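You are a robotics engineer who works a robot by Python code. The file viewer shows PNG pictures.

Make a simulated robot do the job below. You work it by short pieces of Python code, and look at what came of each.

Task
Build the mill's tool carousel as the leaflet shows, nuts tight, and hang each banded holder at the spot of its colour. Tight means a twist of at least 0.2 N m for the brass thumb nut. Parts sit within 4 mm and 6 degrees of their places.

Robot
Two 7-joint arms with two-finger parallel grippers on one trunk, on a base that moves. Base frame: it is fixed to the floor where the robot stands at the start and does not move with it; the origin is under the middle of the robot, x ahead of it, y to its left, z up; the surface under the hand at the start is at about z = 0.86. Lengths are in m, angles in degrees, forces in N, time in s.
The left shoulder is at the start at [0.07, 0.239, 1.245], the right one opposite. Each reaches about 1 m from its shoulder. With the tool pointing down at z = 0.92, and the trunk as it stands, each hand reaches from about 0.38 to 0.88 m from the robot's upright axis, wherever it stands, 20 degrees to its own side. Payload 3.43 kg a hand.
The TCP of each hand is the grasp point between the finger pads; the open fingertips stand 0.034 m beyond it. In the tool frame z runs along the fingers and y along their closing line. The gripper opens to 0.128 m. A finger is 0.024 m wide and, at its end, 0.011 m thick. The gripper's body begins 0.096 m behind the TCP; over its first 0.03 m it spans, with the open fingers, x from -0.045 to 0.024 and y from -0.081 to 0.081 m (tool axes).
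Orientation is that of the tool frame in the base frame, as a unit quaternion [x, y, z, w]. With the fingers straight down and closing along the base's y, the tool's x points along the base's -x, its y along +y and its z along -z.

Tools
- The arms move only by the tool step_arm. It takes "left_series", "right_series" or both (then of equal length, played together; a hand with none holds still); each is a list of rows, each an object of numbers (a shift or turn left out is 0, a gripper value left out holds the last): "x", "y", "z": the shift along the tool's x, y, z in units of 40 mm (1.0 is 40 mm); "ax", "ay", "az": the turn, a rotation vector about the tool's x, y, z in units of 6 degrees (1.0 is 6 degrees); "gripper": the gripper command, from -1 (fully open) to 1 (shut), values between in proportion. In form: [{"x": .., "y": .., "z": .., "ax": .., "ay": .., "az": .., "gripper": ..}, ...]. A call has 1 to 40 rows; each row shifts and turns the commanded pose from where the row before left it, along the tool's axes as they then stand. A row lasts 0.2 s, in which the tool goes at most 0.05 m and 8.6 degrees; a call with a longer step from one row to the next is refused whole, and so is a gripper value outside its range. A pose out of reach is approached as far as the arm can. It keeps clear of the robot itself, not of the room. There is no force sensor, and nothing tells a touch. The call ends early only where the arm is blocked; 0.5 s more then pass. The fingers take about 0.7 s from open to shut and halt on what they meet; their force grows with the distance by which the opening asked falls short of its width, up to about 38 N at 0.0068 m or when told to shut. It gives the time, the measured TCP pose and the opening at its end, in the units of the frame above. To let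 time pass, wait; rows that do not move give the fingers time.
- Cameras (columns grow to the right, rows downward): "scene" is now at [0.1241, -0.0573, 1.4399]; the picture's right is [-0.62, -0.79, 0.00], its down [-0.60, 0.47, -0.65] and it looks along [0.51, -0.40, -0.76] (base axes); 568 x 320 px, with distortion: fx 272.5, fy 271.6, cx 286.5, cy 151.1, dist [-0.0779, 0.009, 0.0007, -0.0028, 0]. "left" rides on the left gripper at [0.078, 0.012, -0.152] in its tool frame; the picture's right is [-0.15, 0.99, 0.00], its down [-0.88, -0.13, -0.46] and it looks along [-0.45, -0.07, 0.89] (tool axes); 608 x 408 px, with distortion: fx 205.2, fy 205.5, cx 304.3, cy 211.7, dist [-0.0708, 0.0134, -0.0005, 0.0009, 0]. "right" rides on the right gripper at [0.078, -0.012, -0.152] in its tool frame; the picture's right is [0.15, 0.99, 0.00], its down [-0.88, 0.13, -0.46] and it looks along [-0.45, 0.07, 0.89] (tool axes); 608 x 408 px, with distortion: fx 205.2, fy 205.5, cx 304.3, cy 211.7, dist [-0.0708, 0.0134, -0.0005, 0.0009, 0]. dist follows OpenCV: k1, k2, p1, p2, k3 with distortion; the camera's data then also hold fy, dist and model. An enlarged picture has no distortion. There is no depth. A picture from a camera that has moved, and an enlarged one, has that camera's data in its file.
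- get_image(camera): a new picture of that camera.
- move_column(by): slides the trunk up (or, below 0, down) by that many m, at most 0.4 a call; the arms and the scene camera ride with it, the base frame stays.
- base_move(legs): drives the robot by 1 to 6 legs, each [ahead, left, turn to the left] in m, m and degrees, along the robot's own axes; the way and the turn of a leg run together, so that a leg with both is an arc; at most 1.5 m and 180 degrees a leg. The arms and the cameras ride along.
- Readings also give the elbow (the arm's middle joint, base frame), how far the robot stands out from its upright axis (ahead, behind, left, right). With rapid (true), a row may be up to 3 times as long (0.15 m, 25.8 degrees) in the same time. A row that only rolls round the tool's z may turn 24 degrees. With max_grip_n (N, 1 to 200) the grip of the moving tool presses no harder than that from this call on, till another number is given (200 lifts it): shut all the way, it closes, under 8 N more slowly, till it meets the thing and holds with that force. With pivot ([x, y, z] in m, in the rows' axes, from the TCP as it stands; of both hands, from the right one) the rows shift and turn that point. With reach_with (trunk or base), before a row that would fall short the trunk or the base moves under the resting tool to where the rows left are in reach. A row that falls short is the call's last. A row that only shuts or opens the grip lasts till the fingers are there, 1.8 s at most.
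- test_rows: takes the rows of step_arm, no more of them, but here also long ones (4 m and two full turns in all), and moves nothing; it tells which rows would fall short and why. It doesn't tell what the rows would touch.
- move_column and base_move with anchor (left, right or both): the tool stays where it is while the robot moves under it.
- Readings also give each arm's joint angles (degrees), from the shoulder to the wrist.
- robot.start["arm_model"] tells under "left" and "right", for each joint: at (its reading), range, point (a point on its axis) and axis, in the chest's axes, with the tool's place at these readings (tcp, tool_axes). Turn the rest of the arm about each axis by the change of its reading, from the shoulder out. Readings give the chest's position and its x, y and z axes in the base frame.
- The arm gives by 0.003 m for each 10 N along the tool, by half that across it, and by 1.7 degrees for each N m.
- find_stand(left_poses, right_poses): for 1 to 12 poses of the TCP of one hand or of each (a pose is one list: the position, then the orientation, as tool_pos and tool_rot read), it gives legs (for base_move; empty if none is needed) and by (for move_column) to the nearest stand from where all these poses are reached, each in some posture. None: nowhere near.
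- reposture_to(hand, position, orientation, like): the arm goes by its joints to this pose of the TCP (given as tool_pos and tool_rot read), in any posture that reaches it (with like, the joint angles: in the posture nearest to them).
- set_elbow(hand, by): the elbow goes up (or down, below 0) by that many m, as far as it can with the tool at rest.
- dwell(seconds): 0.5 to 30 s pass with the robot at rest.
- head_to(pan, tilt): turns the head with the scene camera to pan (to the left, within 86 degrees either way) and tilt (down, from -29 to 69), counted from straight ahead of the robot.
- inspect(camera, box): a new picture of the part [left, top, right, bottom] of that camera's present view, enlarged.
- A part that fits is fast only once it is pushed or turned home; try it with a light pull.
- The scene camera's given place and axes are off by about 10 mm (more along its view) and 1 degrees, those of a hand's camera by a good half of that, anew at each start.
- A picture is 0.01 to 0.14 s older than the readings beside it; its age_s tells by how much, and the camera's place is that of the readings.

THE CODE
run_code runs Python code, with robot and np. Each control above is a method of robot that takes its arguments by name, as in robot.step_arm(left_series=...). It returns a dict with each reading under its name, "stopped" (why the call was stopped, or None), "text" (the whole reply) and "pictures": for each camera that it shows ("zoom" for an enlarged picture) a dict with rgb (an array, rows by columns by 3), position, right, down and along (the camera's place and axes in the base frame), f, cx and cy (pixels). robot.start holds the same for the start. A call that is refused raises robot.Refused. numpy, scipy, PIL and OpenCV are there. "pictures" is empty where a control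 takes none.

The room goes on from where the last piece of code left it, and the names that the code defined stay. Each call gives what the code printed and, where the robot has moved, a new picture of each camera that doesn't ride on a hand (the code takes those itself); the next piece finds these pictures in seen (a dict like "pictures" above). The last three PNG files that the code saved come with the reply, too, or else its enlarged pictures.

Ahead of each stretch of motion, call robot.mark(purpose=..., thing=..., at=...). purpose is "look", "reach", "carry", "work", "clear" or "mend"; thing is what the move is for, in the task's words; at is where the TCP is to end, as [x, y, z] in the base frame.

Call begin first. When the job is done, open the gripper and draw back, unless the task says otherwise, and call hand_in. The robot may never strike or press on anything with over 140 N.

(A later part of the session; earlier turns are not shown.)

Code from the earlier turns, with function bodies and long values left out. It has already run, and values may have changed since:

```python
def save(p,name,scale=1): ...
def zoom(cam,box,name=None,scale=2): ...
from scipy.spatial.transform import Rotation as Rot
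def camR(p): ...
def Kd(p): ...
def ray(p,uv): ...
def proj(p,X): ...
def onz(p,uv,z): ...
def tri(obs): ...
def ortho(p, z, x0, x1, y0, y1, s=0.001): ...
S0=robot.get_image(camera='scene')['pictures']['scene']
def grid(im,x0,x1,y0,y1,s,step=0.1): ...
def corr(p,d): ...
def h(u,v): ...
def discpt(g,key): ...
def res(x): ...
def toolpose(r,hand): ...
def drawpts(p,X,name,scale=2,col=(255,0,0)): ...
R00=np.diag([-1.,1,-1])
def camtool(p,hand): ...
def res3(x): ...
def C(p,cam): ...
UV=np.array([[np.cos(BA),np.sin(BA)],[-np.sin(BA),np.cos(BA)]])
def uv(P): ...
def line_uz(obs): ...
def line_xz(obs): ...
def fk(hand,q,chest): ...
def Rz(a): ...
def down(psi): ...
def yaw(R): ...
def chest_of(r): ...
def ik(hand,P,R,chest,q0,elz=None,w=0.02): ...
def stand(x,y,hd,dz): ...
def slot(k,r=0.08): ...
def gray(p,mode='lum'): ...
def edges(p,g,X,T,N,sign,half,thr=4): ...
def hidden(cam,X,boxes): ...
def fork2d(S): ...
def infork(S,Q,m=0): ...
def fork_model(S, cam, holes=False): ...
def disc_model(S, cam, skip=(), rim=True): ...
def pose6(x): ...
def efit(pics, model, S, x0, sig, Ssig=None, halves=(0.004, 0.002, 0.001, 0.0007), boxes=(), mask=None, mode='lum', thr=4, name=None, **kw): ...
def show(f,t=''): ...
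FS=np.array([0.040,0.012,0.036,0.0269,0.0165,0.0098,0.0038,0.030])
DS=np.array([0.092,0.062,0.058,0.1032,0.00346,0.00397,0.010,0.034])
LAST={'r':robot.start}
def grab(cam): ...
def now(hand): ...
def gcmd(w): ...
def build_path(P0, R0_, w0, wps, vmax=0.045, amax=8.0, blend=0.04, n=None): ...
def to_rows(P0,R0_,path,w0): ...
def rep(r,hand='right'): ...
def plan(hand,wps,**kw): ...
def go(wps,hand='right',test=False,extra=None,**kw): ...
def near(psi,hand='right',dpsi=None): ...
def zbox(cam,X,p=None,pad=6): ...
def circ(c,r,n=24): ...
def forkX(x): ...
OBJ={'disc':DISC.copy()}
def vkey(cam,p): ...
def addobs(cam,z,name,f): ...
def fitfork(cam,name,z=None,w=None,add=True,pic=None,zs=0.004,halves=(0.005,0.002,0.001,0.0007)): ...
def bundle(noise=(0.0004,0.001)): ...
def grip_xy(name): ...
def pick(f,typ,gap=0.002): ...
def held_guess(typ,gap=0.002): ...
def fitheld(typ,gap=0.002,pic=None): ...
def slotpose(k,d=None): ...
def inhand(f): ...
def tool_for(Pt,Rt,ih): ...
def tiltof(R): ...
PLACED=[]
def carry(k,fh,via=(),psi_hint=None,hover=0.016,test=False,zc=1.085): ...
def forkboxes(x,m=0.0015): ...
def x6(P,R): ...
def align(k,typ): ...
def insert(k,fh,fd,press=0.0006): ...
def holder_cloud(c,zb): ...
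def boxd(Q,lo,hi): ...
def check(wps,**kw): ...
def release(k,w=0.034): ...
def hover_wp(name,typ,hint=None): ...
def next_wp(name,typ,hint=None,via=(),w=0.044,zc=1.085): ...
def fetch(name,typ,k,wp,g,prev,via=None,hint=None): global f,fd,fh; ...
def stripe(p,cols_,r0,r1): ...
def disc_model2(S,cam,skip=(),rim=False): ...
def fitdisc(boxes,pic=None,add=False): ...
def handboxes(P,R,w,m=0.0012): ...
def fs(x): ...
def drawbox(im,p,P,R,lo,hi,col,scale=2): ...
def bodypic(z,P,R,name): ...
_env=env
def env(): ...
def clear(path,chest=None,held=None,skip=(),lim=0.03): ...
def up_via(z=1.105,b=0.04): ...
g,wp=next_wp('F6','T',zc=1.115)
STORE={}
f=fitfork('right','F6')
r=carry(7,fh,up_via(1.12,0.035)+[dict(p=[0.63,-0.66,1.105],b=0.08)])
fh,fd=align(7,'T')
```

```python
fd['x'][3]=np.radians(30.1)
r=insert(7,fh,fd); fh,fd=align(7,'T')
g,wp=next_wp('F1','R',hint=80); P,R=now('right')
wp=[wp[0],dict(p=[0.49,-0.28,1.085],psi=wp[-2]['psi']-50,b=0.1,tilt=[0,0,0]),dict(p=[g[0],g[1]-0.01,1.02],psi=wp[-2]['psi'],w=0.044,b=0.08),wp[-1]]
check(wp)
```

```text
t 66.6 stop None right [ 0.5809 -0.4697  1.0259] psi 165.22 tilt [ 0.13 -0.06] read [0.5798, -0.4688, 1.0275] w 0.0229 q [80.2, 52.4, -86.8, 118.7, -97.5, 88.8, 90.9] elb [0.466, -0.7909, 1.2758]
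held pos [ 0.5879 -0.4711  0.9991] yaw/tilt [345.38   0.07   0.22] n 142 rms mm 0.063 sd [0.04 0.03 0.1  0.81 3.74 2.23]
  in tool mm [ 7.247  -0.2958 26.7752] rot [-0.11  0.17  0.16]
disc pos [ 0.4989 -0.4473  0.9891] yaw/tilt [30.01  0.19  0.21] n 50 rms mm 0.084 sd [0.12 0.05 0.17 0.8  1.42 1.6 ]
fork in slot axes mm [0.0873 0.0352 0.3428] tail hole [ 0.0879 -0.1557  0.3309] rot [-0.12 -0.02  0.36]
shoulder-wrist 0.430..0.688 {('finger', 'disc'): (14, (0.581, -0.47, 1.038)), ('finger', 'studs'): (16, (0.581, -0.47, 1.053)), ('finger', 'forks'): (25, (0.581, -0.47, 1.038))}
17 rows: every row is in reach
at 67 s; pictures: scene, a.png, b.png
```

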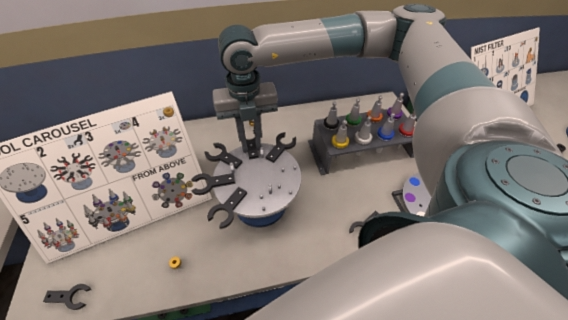

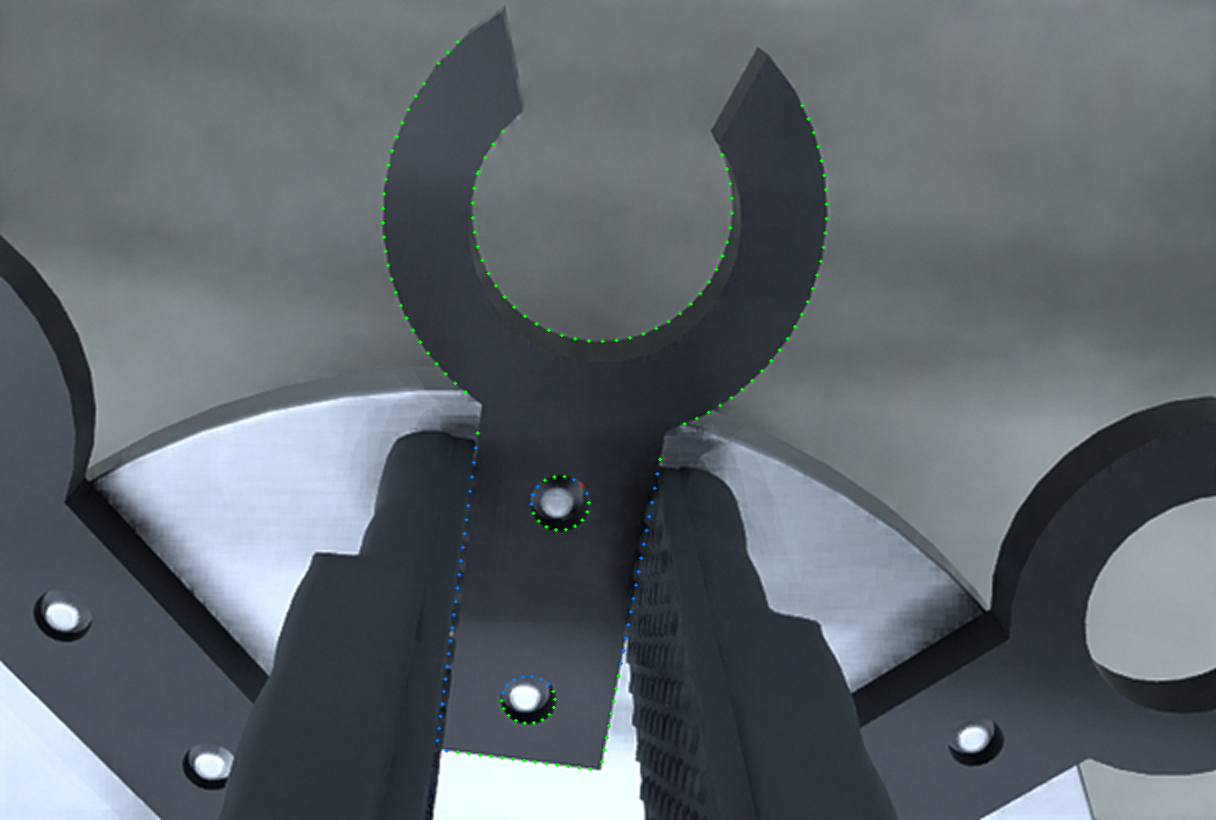

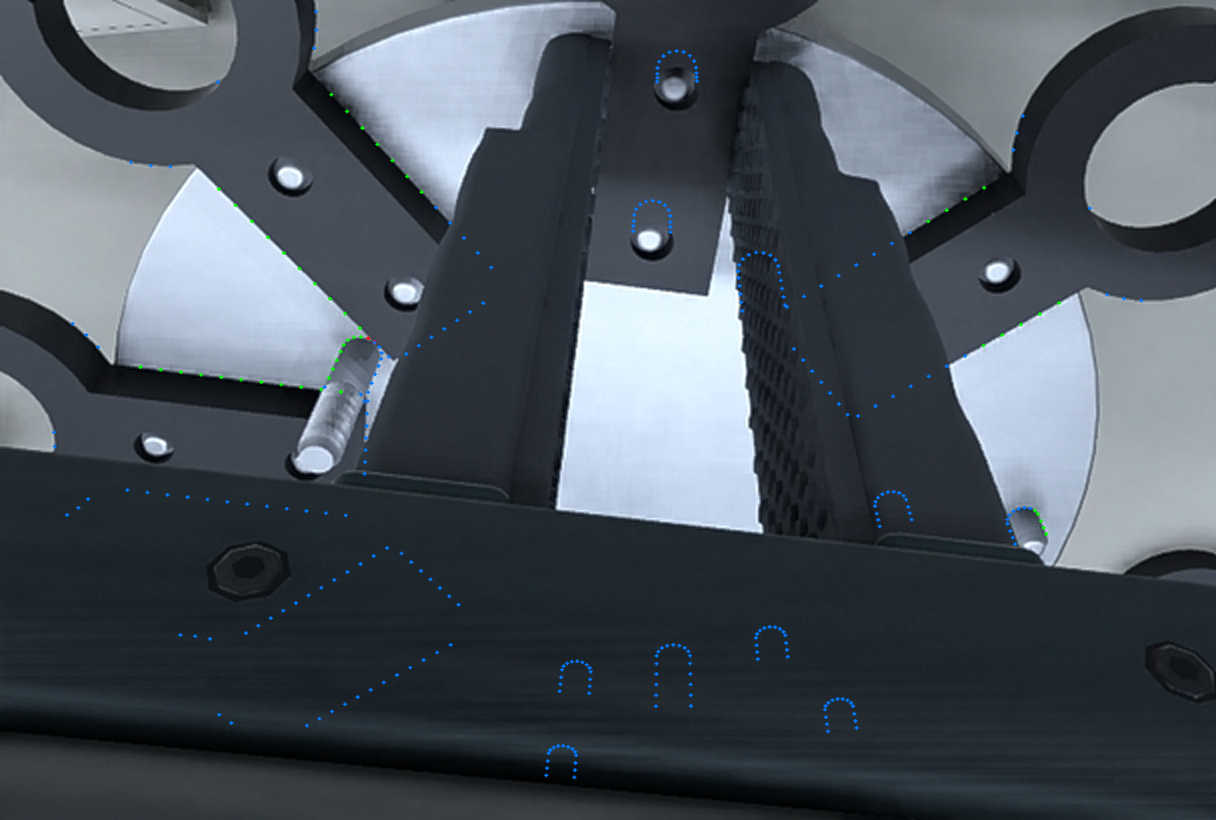

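```python
def via1():
    P,R=now('right'); return [dict(p=[P[0],P[1]-0.005,0.99],v=0.04,b=0.06),dict(p=[0.48,-0.2,1.085],b=0.08)]
fetch('F1','R',5,wp,g,7,via=via1)
```

```text
width 0.0339
t 71.4 stop None right [0.4772 0.0538 0.9461] psi -114.40 tilt [0.04 0.16] read [0.4773, 0.0526, 0.9461] w 0.0437 q [76.7, -19.6, -95.9, 65.0, -101.1, 83.2, 30.3] elb [0.4755, -0.2868, 1.2322]
right F1 pos [0.4774 0.049  0.8699] yaw/tilt [-114.47   -0.02   -0.04] n 172 rms mm 0.071 sd [0.02 0.04 0.14 0.53 1.59 1.73]
t 73.3 stop None right [0.4794 0.0532 0.897 ] psi -114.45 tilt [-0.01  0.04] read [0.4808, 0.0539, 0.8972] w 0.0229 q [72.6, -20.7, -98.8, 60.1, -103.2, 79.6, 27.6] elb [0.4646, -0.2816, 1.2031]
aim [0.4803 0.0553] 0.8958959363365432 -114.46859458364989
held pos [0.4765 0.0474 0.8707] yaw/tilt [-114.58   -0.22    0.13] n 93 rms mm 0.087 sd [0.03 0.07 0.2  1.01 3.15 5.45]
  in tool mm [-6.518  -0.246  26.3767] rot [-0.03 -0.3  -0.13]
t 77.8 stop None right [ 0.4787 -0.5325  1.0419] psi -104.48 tilt [-0.13 -0.1 ] read [0.478, -0.5311, 1.0414] w 0.0229 q [80.7, 65.5, -88.4, 137.7, -98.0, 88.2, 6.7] elb [0.3949, -0.8591, 1.2964]
held pos [ 0.4769 -0.5388  1.0153] yaw/tilt [-104.57   -0.58    0.11] n 65 rms mm 0.095 sd [0.04 0.08 0.28 1.41 6.08 8.12]
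  in tool mm [-6.5532 -0.2189 26.6172] rot [-0.09 -0.49 -0.08]
disc pos [ 0.498  -0.4491  0.9897] yaw/tilt [30.07  0.23 -0.02] n 224 rms mm 0.138 sd [0.02 0.01 0.07 0.19 1.18 1.2 ]
fork in slot axes mm [-0.0108  2.6873 15.9309] tail hole [-0.0072  2.4988 15.5013] rot [ 0.08 -0.82  0.36]
at 78 s; pictures: scene, a.png, b.png
```

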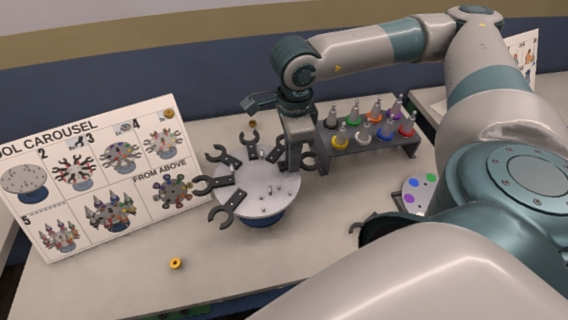

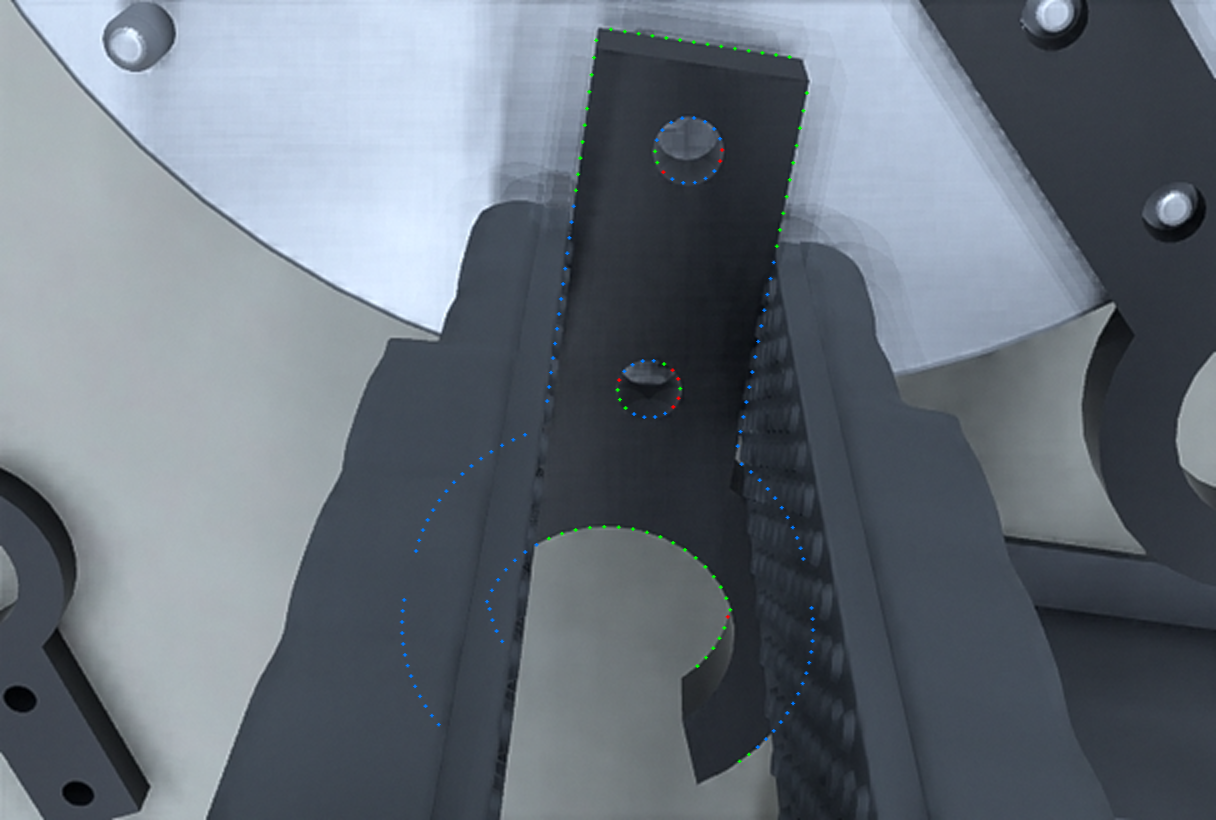

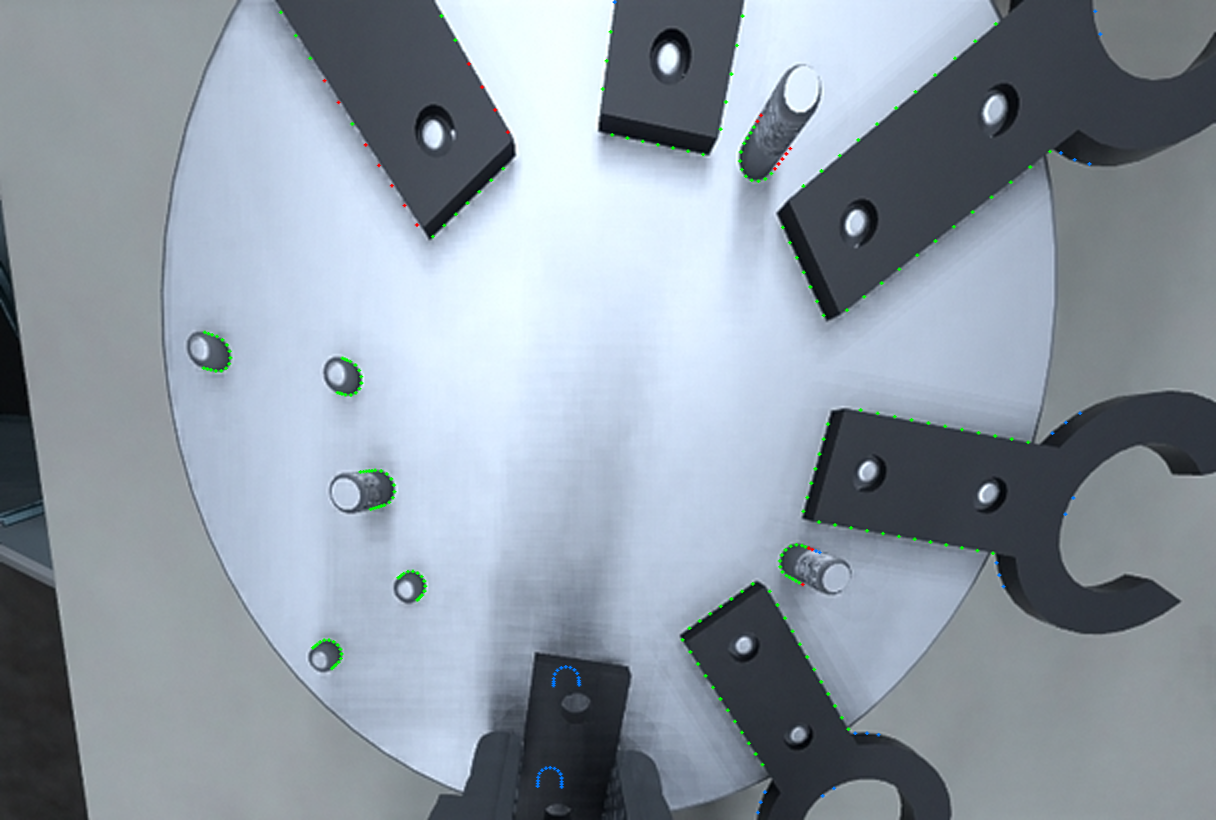

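```python
P,R=now('right'); z=zbox('right',circ(OBJ['disc'][:3],0.098))
bx=handboxes(P,R,0.024)+forkboxes(fh['x'])+[b for k in PLACED for b in forkboxes(x6(*slotpose(k)),0.001)]
fd=efit([C(z,'right')],disc_model,DS,OBJ['disc'],[.003,.003,.002,.02,.002,.002],boxes=bx,rim=False,skip=tuple(PLACED),halves=(0.003,0.0015,0.001,0.0007)); show(fd)
x0=held_guess('R'); z=zbox('right',forkX(x0)); x0[4:]=x6(P,R@R00)[4:]
fh=efit([C(z,'right')],fork_model,FS,x0,[.004,.004,.003,.03,.002,.002],boxes=handboxes(P,R,0.024),holes=False,thr=2.5,halves=(0.003,0.0015,0.001,0.0007)); show(fh)
Ps,Rs=slotpose(5,fd['x']); print((fh['x'][:3]-Ps)@Rs*1e3)
r=insert(5,fh,fd); fh,fd=align(5,'R')
```

```text
pos [ 0.498  -0.449   0.9896] yaw/tilt [30.23 -0.06 -0.  ] n 114 rms mm 0.062 sd [0.02 0.02 0.1  0.25 1.43 1.3 ]
 pos [ 0.4769 -0.5388  1.0155] yaw/tilt [-104.5    -0.18   -0.1 ] n 58 rms mm 0.037 sd [0.03 0.06 0.16 0.9  1.82 1.91]
[ 0.2305  2.5294 15.818 ]
t 79.5 stop None right [ 0.4761 -0.5301  1.0259] psi -104.46 tilt [-0.25  0.05] read [0.4761, -0.5299, 1.0264] w 0.0229 q [78.7, 65.3, -89.3, 137.7, -100.6, 87.1, 7.1] elb [0.3964, -0.8616, 1.2893]
held pos [ 0.4744 -0.5363  0.9997] yaw/tilt [-104.45    0.2    -0.57] n 78 rms mm 0.085 sd [0.03 0.07 0.21 1.   3.51 6.22]
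  in tool mm [-6.4998 -0.2437 26.155 ] rot [0.26 0.29 0.01]
disc pos [ 0.4977 -0.4474  0.9897] yaw/tilt [30.13  0.31 -0.07] n 215 rms mm 0.130 sd [0.02 0.01 0.06 0.2  1.17 1.2 ]
fork in slot axes mm [-0.1733  0.2522  0.5423] tail hole [-0.1725  0.0293  0.5503] rot [0.51 0.02 0.43]
at 80 s; pictures: scene, a.png, b.png
```

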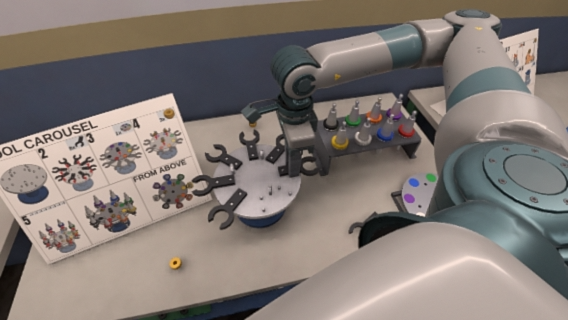

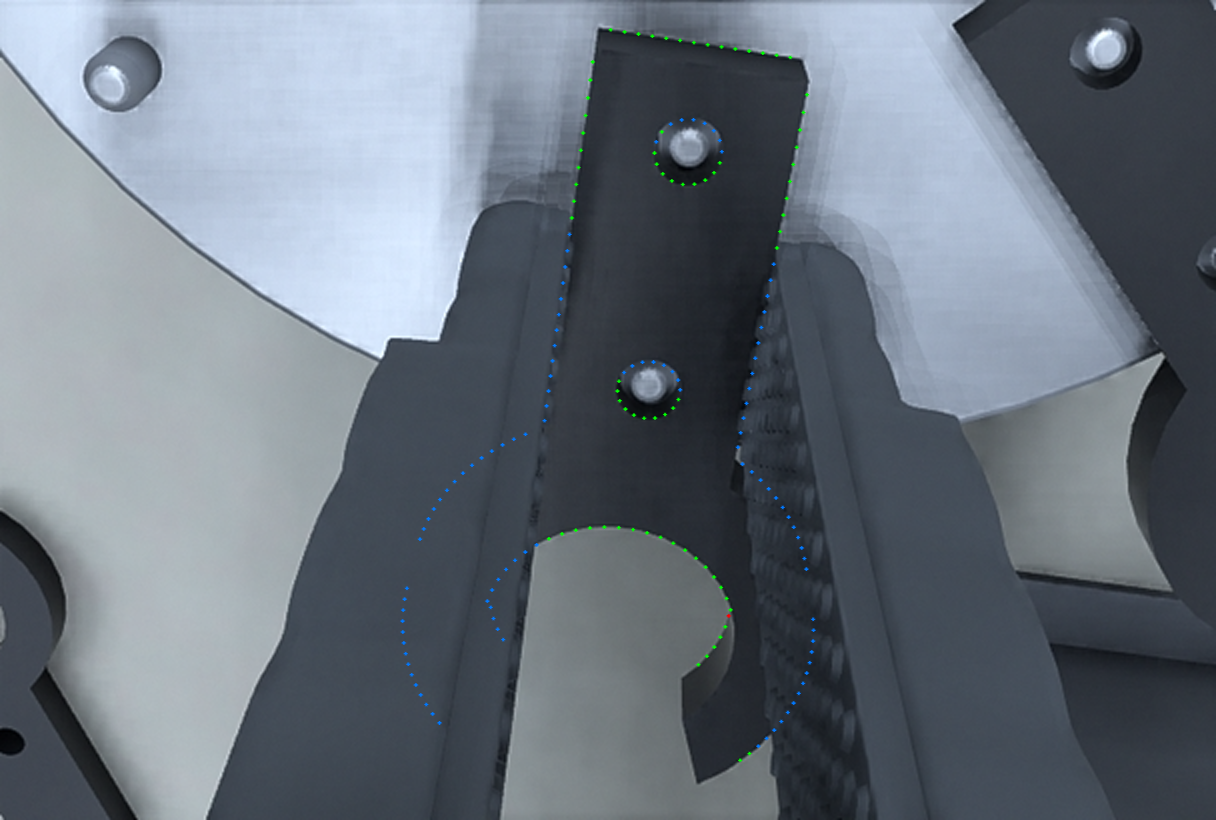

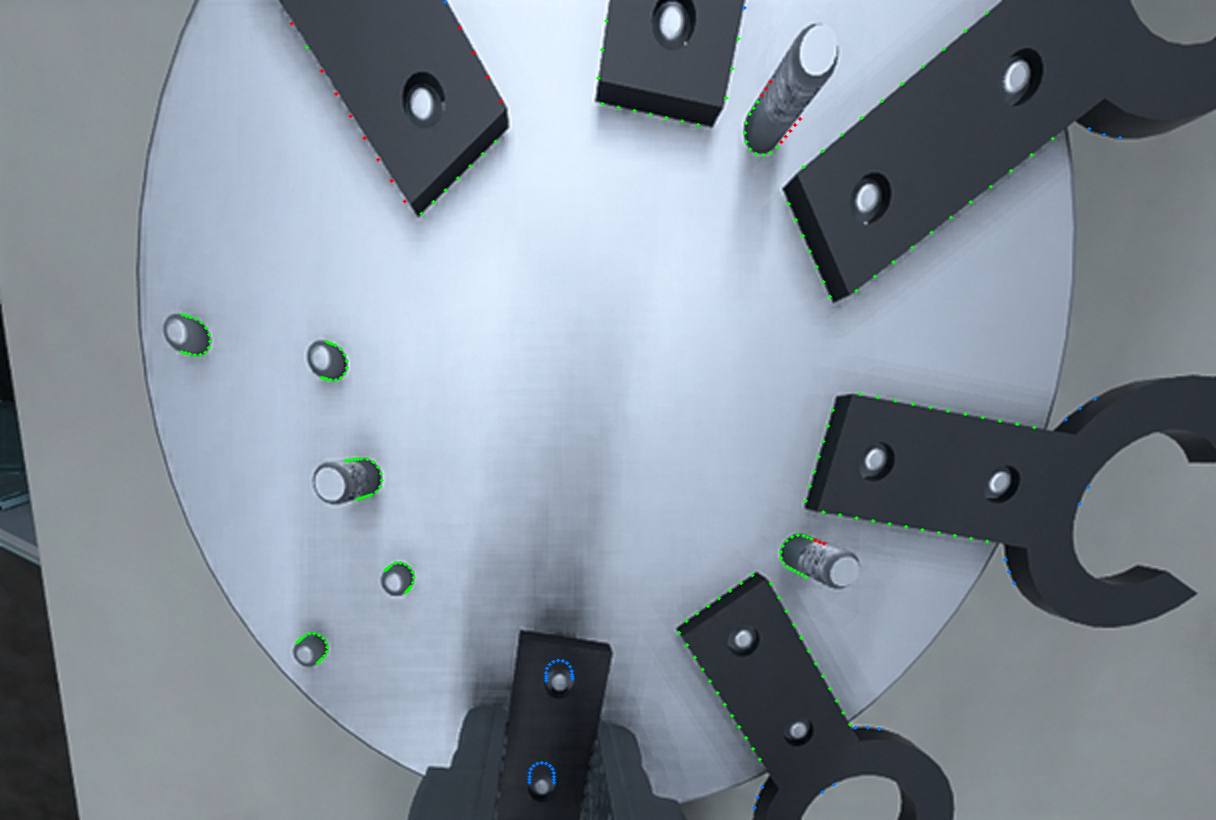

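```python
save(grab('left'),'a.png',2)
g8=grip_xy('F8'); ps8=np.degrees(OBJ['F8'][3])-180
for x,y,hd,dz in((0.06,-0.22,35,0.19),(0.06,-0.22,35,0.08),(0.045,-0.26,40,0.19),(0.06,-0.16,28,0.19),(0.035,-0.29,45,0.19),(0.07,-0.14,25,0.19)):
    print((x,y,hd,dz),'u',uv([x,y])[0].round(3),end=' ')
    clear(np.array([np.r_[g8,z,ps8,0,0,0,0.044] for z in(1.2,1.05,0.945,0.896)]),chest=stand(x,y,hd,dz),lim=0.08)
print(robot.find_stand(right_poses=[list(map(float,[*g8,z,*Rot.from_matrix(down(ps8)).as_quat()])) for z in(0.896,1.2)])['text'])
```

```text
(0.06, -0.22, 35, 0.19) u 0.114 shoulder-wrist 0.658..0.724 {('body', 'wall'): (20, (0.879, -0.188, 1.2)), ('forearm', 'leaflet'): (31, (0.879, -0.188, 0.896)), ('wrist', 'wall'): (37, (0.879, -0.188, 1.2)), ('forearm', 'wall'): (42, (0.879, -0.188, 0.896)), ('finger', 'wall'): (54, (0.879, -0.188, 1.2)), ('body', 'leaflet'): (77, (0.879, -0.188, 1.015))}
(0.06, -0.22, 35, 0.08) u 0.114 shoulder-wrist 0.658..0.686 {('forearm', 'leaflet'): (11, (0.879, -0.188, 0.896)), ('body', 'wall'): (20, (0.879, -0.188, 1.2)), ('wrist', 'wall'): (37, (0.879, -0.188, 1.2)), ('forearm', 'wall'): (42, (0.879, -0.188, 0.896)), ('finger', 'wall'): (54, (0.879, -0.188, 1.2)), ('body', 'leaflet'): (77, (0.879, -0.188, 1.015))}
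(0.045, -0.26, 40, 0.19) u 0.11 shoulder-wrist 0.667..0.732 {('body', 'wall'): (20, (0.879, -0.188, 1.2)), ('forearm', 'leaflet'): (30, (0.879, -0.188, 0.896)), ('wrist', 'wall'): (37, (0.879, -0.188, 1.2)), ('forearm', 'wall'): (42, (0.879, -0.188, 0.896)), ('finger', 'wall'): (54, (0.879, -0.188, 1.2)), ('body', 'leaflet'): (77, (0.879, -0.188, 1.015))}
(0.06, -0.16, 28, 0.19) u 0.099 shoulder-wrist 0.668..0.733 {('body', 'wall'): (20, (0.879, -0.188, 1.2)), ('forearm', 'leaflet'): (26, (0.879, -0.188, 0.896)), ('wrist', 'wall'): (37, (0.879, -0.188, 1.2)), ('forearm', 'wall'): (42, (0.879, -0.188, 0.896)), ('finger', 'wall'): (54, (0.879, -0.188, 1.2)), ('body', 'leaflet'): (77, (0.879, -0.188, 1.015))}
(0.035, -0.29, 45, 0.19) u 0.108 shoulder-wrist 0.669..0.735 {('body', 'wall'): (20, (0.879, -0.188, 1.2)), ('forearm', 'leaflet'): (31, (0.879, -0.188, 0.896)), ('wrist', 'wall'): (37, (0.879, -0.188, 1.2)), ('forearm', 'wall'): (42, (0.879, -0.188, 0.896)), ('finger', 'wall'): (54, (0.879, -0.188, 1.2)), ('body', 'leaflet'): (77, (0.879, -0.188, 1.015))}
(0.07, -0.14, 25, 0.19) u 0.103 shoulder-wrist 0.665..0.731 {('body', 'wall'): (20, (0.879, -0.188, 1.2)), ('forearm', 'leaflet'): (26, (0.879, -0.188, 0.896)), ('wrist', 'wall'): (37, (0.879, -0.188, 1.2)), ('forearm', 'wall'): (42, (0.879, -0.188, 0.896)), ('finger', 'wall'): (54, (0.879, -0.188, 1.2)), ('body', 'leaflet'): (77, (0.879, -0.188, 1.015))}
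legs: [[0.225, 0.075, 0.0]]
by: 0.0
at 80 s; pictures: scene, a.png
```

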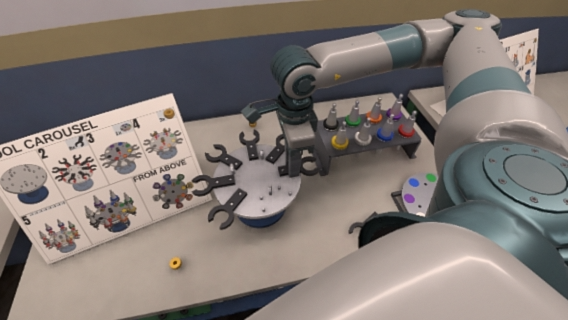

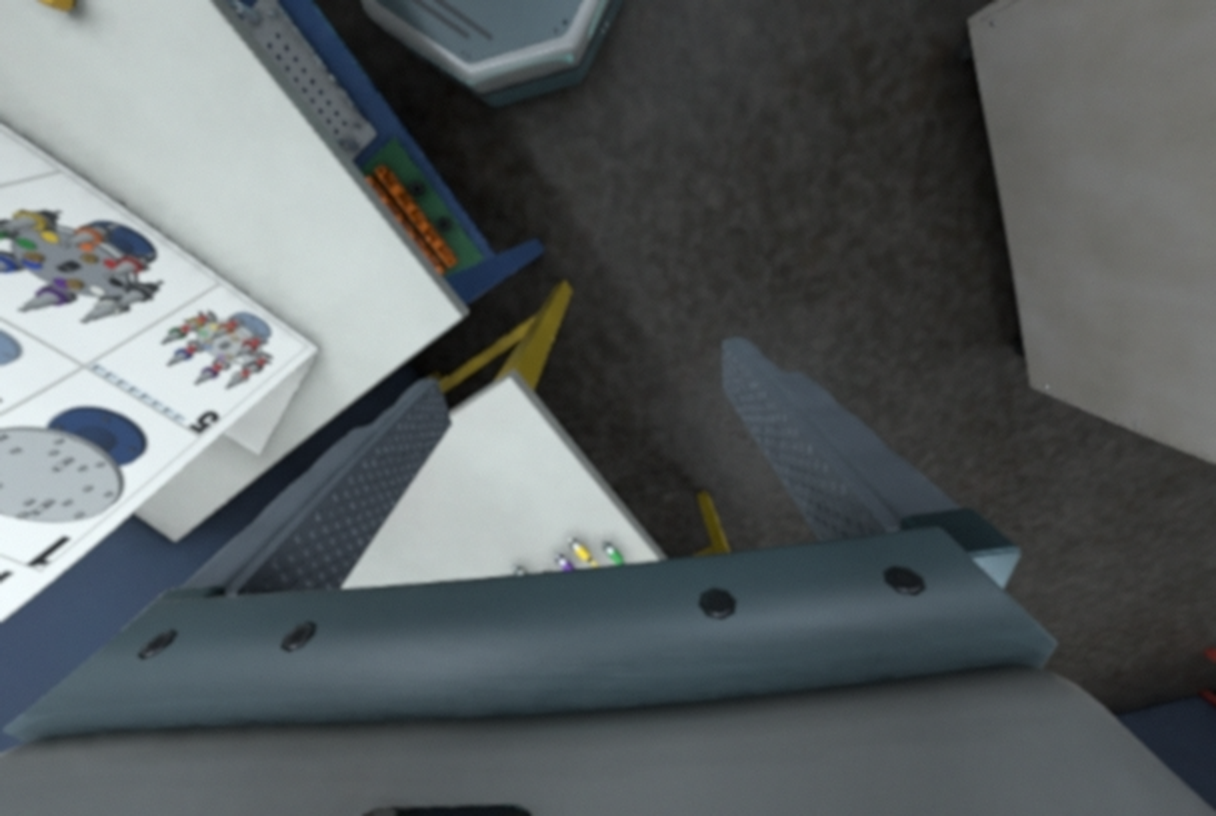

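```python
Lc=C(grab('left'),'left')
print('shelf u,z',line_uz([(Lc,h(290,0)),(Lc,h(495,252)),(C(S0,'scene'),(177.5,303)),(C(S0,'scene'),(418,193))]))
print('leg foot',uv(onz(Lc,h(540,245),0)))
print('other table',onz(Lc,[h(968,20),h(1030,385)],0.8),onz(Lc,[h(968,20),h(1030,385)],0.9))
for z in(0.1,0.2,0.3): print(z,np.linalg.norm(onz(Lc,[h(490,103),h(585,85),h(470,85),h(575,62)],z)[:,:2]-[0.024,-0.304],axis=1))
for x,y,hd,dz in((0.08,-0.22,35,0.21),(0.07,-0.24,42,0.21)):
    print((x,y,hd,dz),'u',uv([x,y])[0].round(3),end=' ')
    clear(np.array([np.r_[g8,z,ps8,0,0,0,0.044] for z in(1.2,1.05,0.945,0.896)]),chest=stand(x,y,hd,dz),lim=0.06)
```

```text
shelf u,z [0.3144 0.8567]
leg foot [[0.4041 0.2619]]
other table [[-0.095   0.3713  0.8   ]
 [ 0.0194  0.8045  0.8   ]] [[-0.0209  0.3429  0.9   ]
 [ 0.0703  0.6881  0.9   ]]
0.1 [0.2984 0.3223 0.272  0.2727]
0.2 [0.3168 0.3437 0.2881 0.298 ]
0.3 [0.337  0.3654 0.3076 0.3237]
(0.08, -0.22, 35, 0.21) u 0.134 shoulder-wrist 0.639..0.716 {('body', 'wall'): (20, (0.879, -0.188, 1.2)), ('wrist', 'wall'): (37, (0.879, -0.188, 1.2)), ('forearm', 'leaflet'): (37, (0.879, -0.188, 0.896)), ('forearm', 'wall'): (42, (0.879, -0.188, 0.896)), ('finger', 'wall'): (54, (0.879, -0.188, 1.2))}
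(0.07, -0.24, 42, 0.21) u 0.129 shoulder-wrist 0.630..0.708 {('body', 'wall'): (20, (0.879, -0.188, 1.2)), ('wrist', 'wall'): (37, (0.879, -0.188, 1.2)), ('forearm', 'leaflet'): (39, (0.879, -0.188, 0.896)), ('forearm', 'wall'): (42, (0.879, -0.188, 0.896)), ('finger', 'wall'): (54, (0.879, -0.188, 1.2))}
at 80 s; pictures: none, as the robot has not moved
```

```python
def leg_to(x,y,hd):
    cp,cR=chest_of(LAST['r']); h0=np.degrees(np.arctan2(cR[1,0],cR[0,0])); th=np.radians(hd-h0)
    d=Rz(-(h0+np.degrees(th)/2))@np.r_[x-cp[0],y-cp[1],0]; k=(th/2)/np.sin(th/2) if abs(th)>1e-4 else 1
    return [float(d[0]*k),float(d[1]*k),float(hd-h0)]
release(5); r=go([dict(dp=[0,0,0.045],v=0.025)])
robot.mark(purpose='reach',thing='fork',at=[*g8,0.896])
r=robot.move_column(by=0.125); rep(r)
leg=leg_to(0.075,-0.22,36); print(leg)
r=robot.base_move(legs=[leg]); rep(r); print(r['chest position'],r['robot x, y, heading'],r['left_tool_pos'],r['left_elbow'])
P,R=now('right')
wp=[dict(p=[g8[0]-0.012,g8[1],1.205],psi=near(ps8),w=0.044,tilt=[0,0,0],b=0.06),dict(p=[*g8,0.965])]
check(wp)
```

```text
width 0.034
t 81.4 stop None right [ 0.4761 -0.5308  1.0707] psi -104.99 tilt [-0.17  0.01] read [0.477, -0.53, 1.0722] w 0.034 q [86.6, 65.7, -89.3, 138.6, -93.0, 89.5, 7.9] elb [0.3975, -0.8567, 1.3139]
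t 83.5 stop None right [ 0.4766 -0.5291  1.195 ] psi -104.98 tilt [-0.09  0.04] read [0.4767, -0.5291, 1.1967] w 0.034 q [85.3, 65.6, -87.4, 138.6, -92.7, 90.4, 7.9] elb [0.3984, -0.8624, 1.4354]
[0.07765476675925391, 0.05319229741117114, 26.05541257548729]
t 86.0 stop None right [ 0.5805 -0.2299  1.1966] psi -79.02 tilt [-0.11 -0.13] read [0.5796, -0.2294, 1.1964] w 0.034 q [85.4, 65.7, -87.3, 138.7, -92.7, 90.4, 7.9] elb [0.6549, -0.5633, 1.4343]
[0.0737, -0.2214, 1.4479] [0.0705, -0.2214, 36.0] [0.0981, 0.4268, 1.2775] [-0.2347, 0.3805, 1.452]
shoulder-wrist 0.364..0.688 {('body', 'wall'): (20, (0.879, -0.188, 0.965))}
13 rows: every row is in reach
at 86 s; pictures: scene
```

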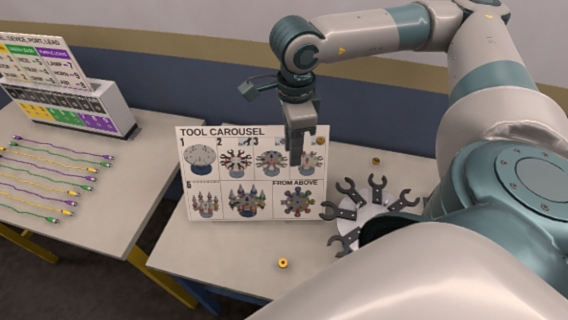

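```python
r=go(wp); f=fitfork('right','F8',pic='a.png'); zoom('scene',[160,20,400,160],'b.png')
def forearm_clear(q,chest):
    pts=fk('right',q,chest)[2]; X=env()['leaflet']; W,el=pts[5],pts[3]; tt=np.clip((X-W)@(el-W)/((el-W)@(el-W)),0,1)
    return np.linalg.norm(X-W-tt[:,None]*(el-W),axis=1).min()
ch=chest_of(r); q=np.array(r['right_joint angles']); print('axis distance now',forearm_clear(q,ch))
q2,e=ik('right',np.r_[g8,0.896],down(ps8),ch,q,elz=r['right_elbow'][2]-0.04); print(e,forearm_clear(q2,ch))
```

```text
t 89.1 stop None right [ 0.8809 -0.1865  0.9635] psi -97.66 tilt [ 0.24 -0.16] read [0.8806, -0.185, 0.9633] w 0.0438 q [67.5, 45.6, -89.3, 64.2, -97.7, 69.4, -26.5] elb [0.6775, -0.4275, 1.3252]
right F8 pos [ 0.881  -0.1811  0.8696] yaw/tilt [82.36 -0.06  0.01] n 161 rms mm 0.060 sd [0.02 0.04 0.13 0.57 1.57 1.8 ]
axis distance now 0.14846390173507004
3.1642990143067335e-05 0.09579100816787052
at 89 s; pictures: scene, a.png, b.png
```

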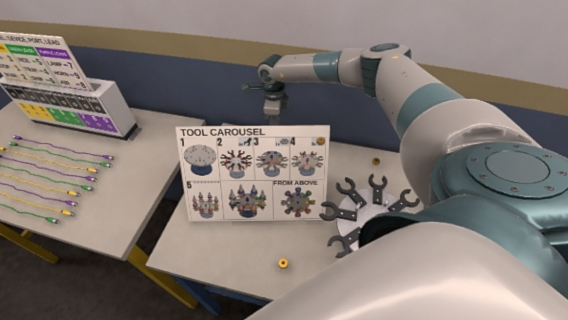

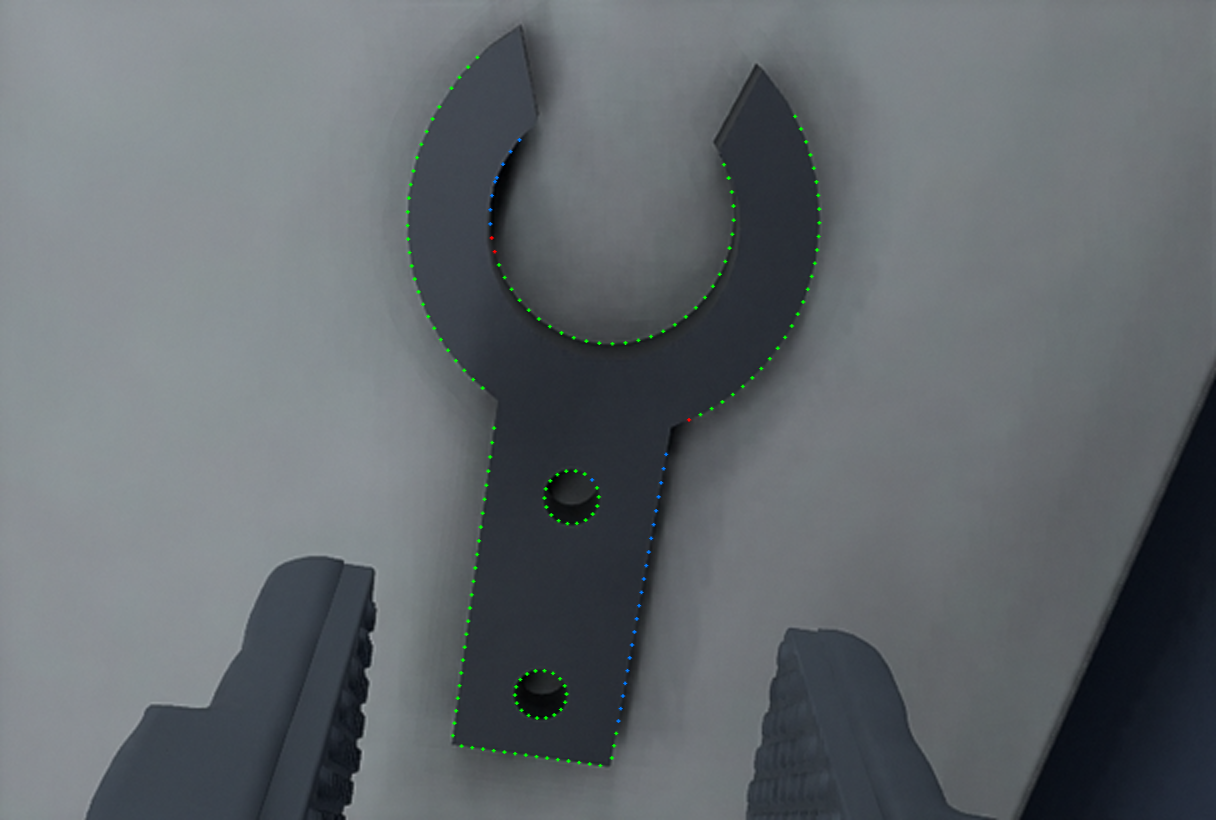

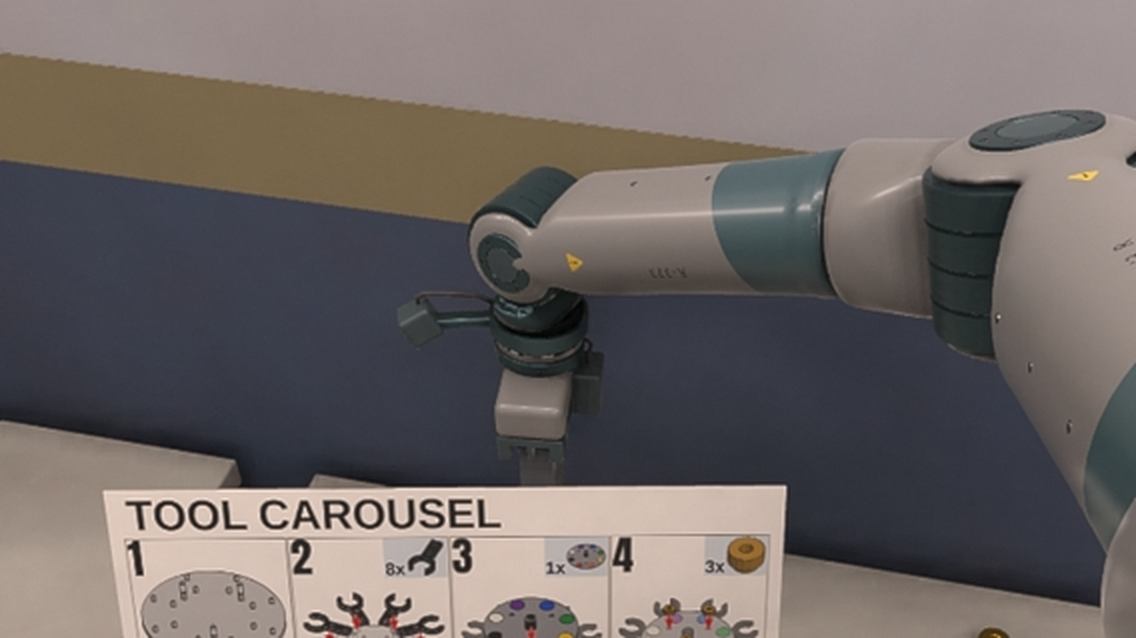

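```python
r=pick(f,'T'); assert not r['stopped']; fh=fitheld('T'); assert 0.021<r['right_gripper_width']<0.025 and fh['n']>60
ih=inhand(fh); Pt,Rt=tool_for(*slotpose(3),ih); robot.mark(purpose='carry',thing='fork',at=list(Pt))
Dst=(-0.011,-0.37,5.0); cp,cR=chest_of(r); h0=np.degrees(np.arctan2(cR[1,0],cR[0,0]))
tgt=Rz(h0-Dst[2])@np.r_[Pt[:2]-Dst[:2],0]+[cp[0],cp[1],1.2]; print(tgt)
P,R=now('right')
wp=[dict(p=[P[0]-0.008,P[1],1.215],b=0.05,v=0.04),dict(p=[0.68,-0.125,1.215],psi=-50,b=0.05,tilt=[0,0,0]),dict(p=tgt+[0.02,0,-0.02],psi=yaw(Rt)+h0-Dst[2])]
check(wp,held=([-0.035,-0.027,0.025],[0.07,0.027,0.037]))
```

```text
t 91.9 stop None right [ 0.8799 -0.1874  0.8982] psi -97.63 tilt [-0.23  0.31] read [0.8801, -0.1867, 0.897] w 0.0229 q [62.1, 41.4, -89.1, 55.7, -97.9, 63.2, -30.4] elb [0.6633, -0.4061, 1.2897]
aim [ 0.8801 -0.1881] 0.8956176460124001 -97.64205412213401
held pos [ 0.8808 -0.1796  0.8714] yaw/tilt [82.53 -0.18  0.02] n 136 rms mm 0.070 sd [0.03 0.04 0.1  0.81 2.19 4.1 ]
  in tool mm [ 7.6864 -0.2483 26.9164] rot [0.22 0.49 0.16]
[ 0.471 -0.047  1.2  ]
shoulder-wrist 0.396..0.707 {('body', 'wall'): (20, (0.88, -0.187, 0.914))}
24 rows: every row is in reach
at 92 s; pictures: scene, 423_zoom.png
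```

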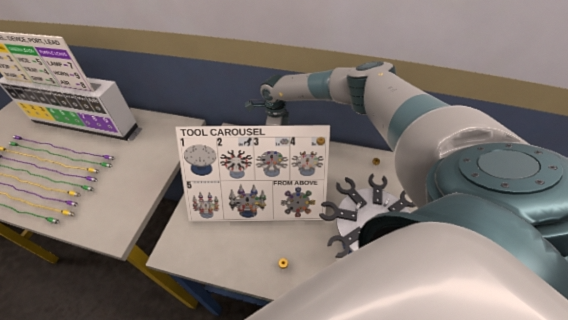

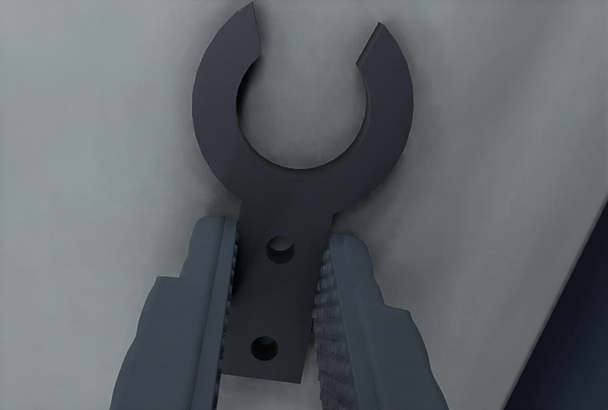

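```python
wp[-1]['p']=np.r_[tgt[:2],1.125]; clear(plan('right',wp)[1],held=([-0.035,-0.027,0.025],[0.07,0.027,0.037]))
r=go(wp); assert not r['stopped']
leg=leg_to(*Dst); print(leg); r=robot.base_move(legs=[leg]); rep(r); print(r['chest position'],r['robot x, y, heading']); assert not r['stopped']
r=go([dict(p=Pt+[0,0,0.05],psi=near(yaw(Rt)),tilt=[0,0,0],b=0.02,v=0.03),dict(p=Pt+[0,0,0.016],v=0.015)]); fh,fd=align(3,'T')
```

```text
shoulder-wrist 0.394..0.707 {('body', 'wall'): (20, (0.88, -0.187, 0.914))}
t 97.4 stop None right [ 0.469  -0.0443  1.124 ] psi 15.96 tilt [-0.03  0.4 ] read [0.4706, -0.0445, 1.1241] w 0.0229 q [79.8, 30.6, -94.1, 129.7, -102.5, 88.3, -60.4] elb [0.6835, -0.308, 1.3758]
[-0.1326535476398058, -0.11362674871787463, -30.95196927952704]
t 100.2 stop None right [ 0.421  -0.4242  1.1228] psi -14.85 tilt [0.36 0.02] read [0.4198, -0.4233, 1.1236] w 0.0229 q [79.9, 30.3, -94.2, 129.8, -102.8, 88.7, -60.1] elb [0.4775, -0.7597, 1.3802]
[-0.0086, -0.3709, 1.4467] [-0.0134, -0.3709, 5.2]
t 102.5 stop None right [ 0.4179 -0.4288  1.0426] psi -14.80 tilt [-0.15 -0.15] read [0.4161, -0.4267, 1.0435] w 0.0229 q [72.1, 30.7, -99.2, 126.3, -113.7, 84.7, -62.0] elb [0.4583, -0.7634, 1.3256]
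held pos [ 0.4104 -0.4271  1.0156] yaw/tilt [165.31  -0.12  -0.66] n 132 rms mm 0.064 sd [0.04 0.03 0.1  0.83 3.59 2.25]
  in tool mm [ 7.703  -0.2779 26.9688] rot [0.1  0.52 0.11]
disc pos [ 0.4994 -0.4486  0.9898] yaw/tilt [30.11  0.05  0.13] n 63 rms mm 0.057 sd [0.06 0.05 0.08 0.61 0.9  1.25]
fork in slot axes mm [-0.4329  2.025  15.5991] tail hole [-0.4298  1.9192 16.0198] rot [-0.04  0.8   0.2 ]
at 103 s; pictures: scene, a.png, b.png
```

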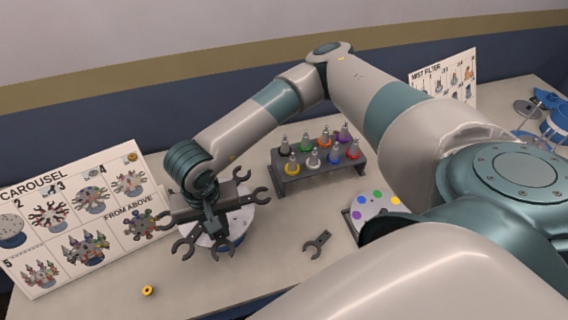

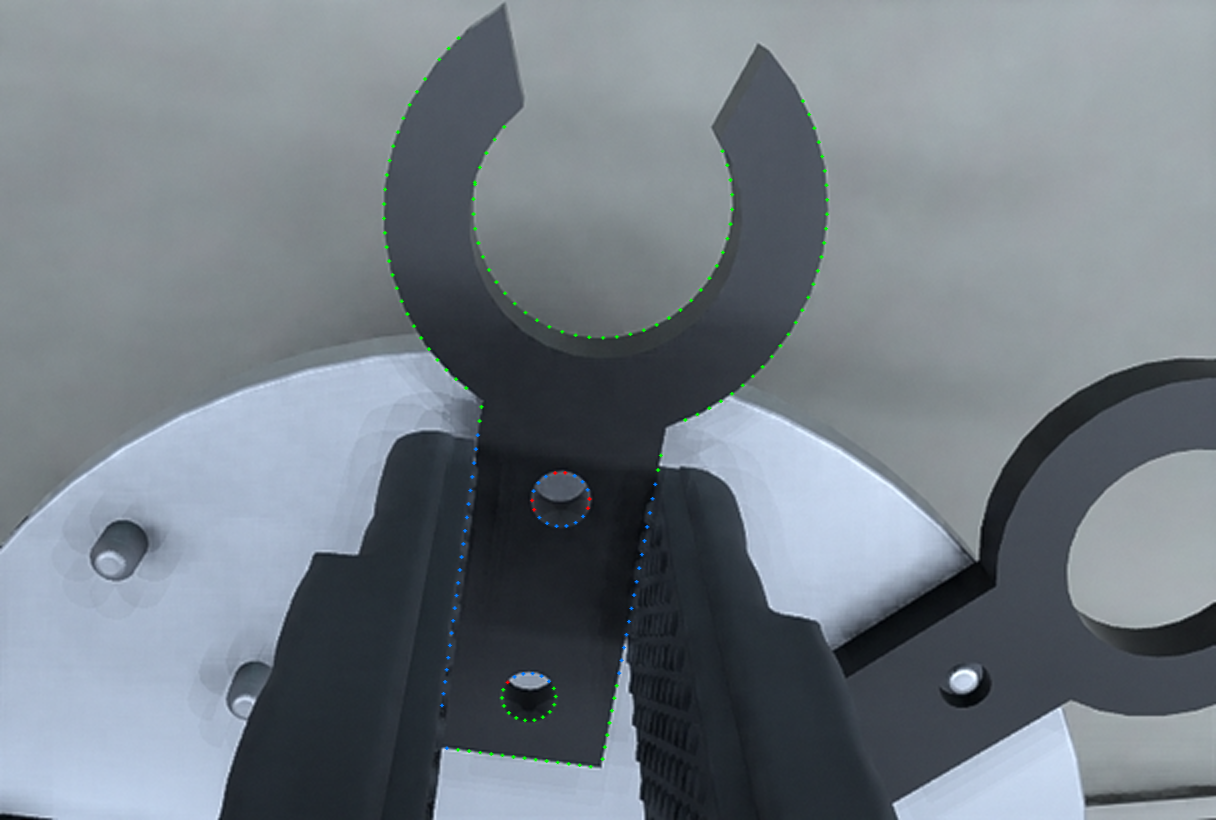

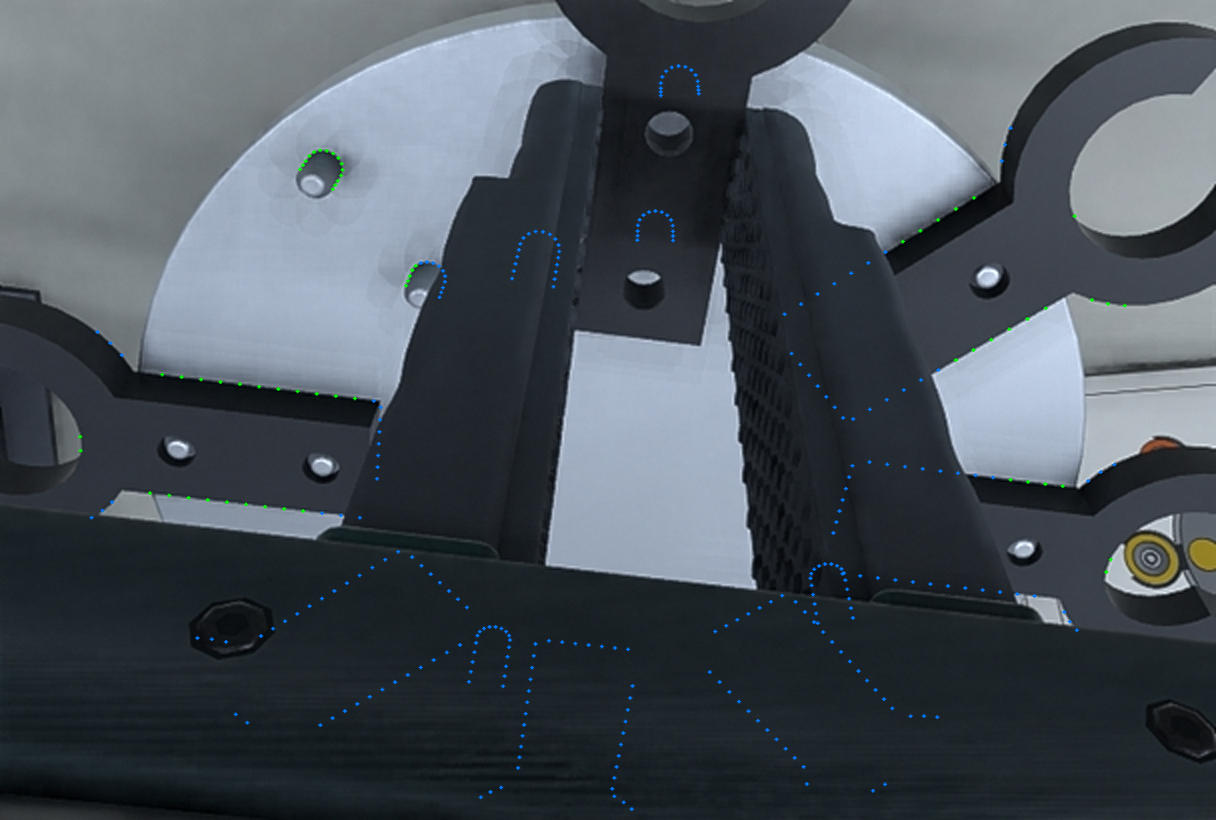

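```python
r=insert(3,fh,fd); fh,fd=align(3,'T')
g,psi=hover_wp('F2','T'); P,R=now('right')
wp=[dict(p=[P[0],P[1],1.075],v=0.03,b=0.02,w=0.034),dict(p=[0.365,-0.56,1.06],psi=psi+30,b=0.06,tilt=[0,0,0]),dict(p=[g[0]+0.004,g[1]+0.005,0.99],psi=psi,w=0.044,b=0.04),dict(p=[*g,0.945])]
check(wp)
```

```text
t 103.9 stop None right [ 0.4171 -0.4248  1.0278] psi -15.18 tilt [-0.12  0.69] read [0.4161, -0.4247, 1.0271] w 0.0229 q [70.7, 30.4, -99.7, 124.3, -114.5, 83.4, -63.0] elb [0.4583, -0.7607, 1.3117]
held pos [ 0.4093 -0.4229  1.0009] yaw/tilt [164.94   0.03   0.18] n 138 rms mm 0.053 sd [0.04 0.03 0.1  0.78 3.58 2.25]
  in tool mm [ 7.6961 -0.2676 26.9478] rot [0.14 0.5  0.13]
disc pos [ 0.4977 -0.4466  0.9905] yaw/tilt [30.1   0.07  0.09] n 50 rms mm 0.053 sd [0.07 0.07 0.12 1.09 1.55 1.34]
fork in slot axes mm [-0.4664 -0.1743  0.2607] tail hole [-0.4662 -0.0925  0.2212] rot [ 0.06 -0.08 -0.16]
shoulder-wrist 0.323..0.419 {('finger', 'disc'): (15, (0.417, -0.425, 1.039)), ('finger', 'studs'): (16, (0.417, -0.425, 1.039)), ('finger', 'forks'): (24, (0.417, -0.425, 1.039))}
12 rows: every row is in reach
at 104 s; pictures: scene, a.png, b.png
```

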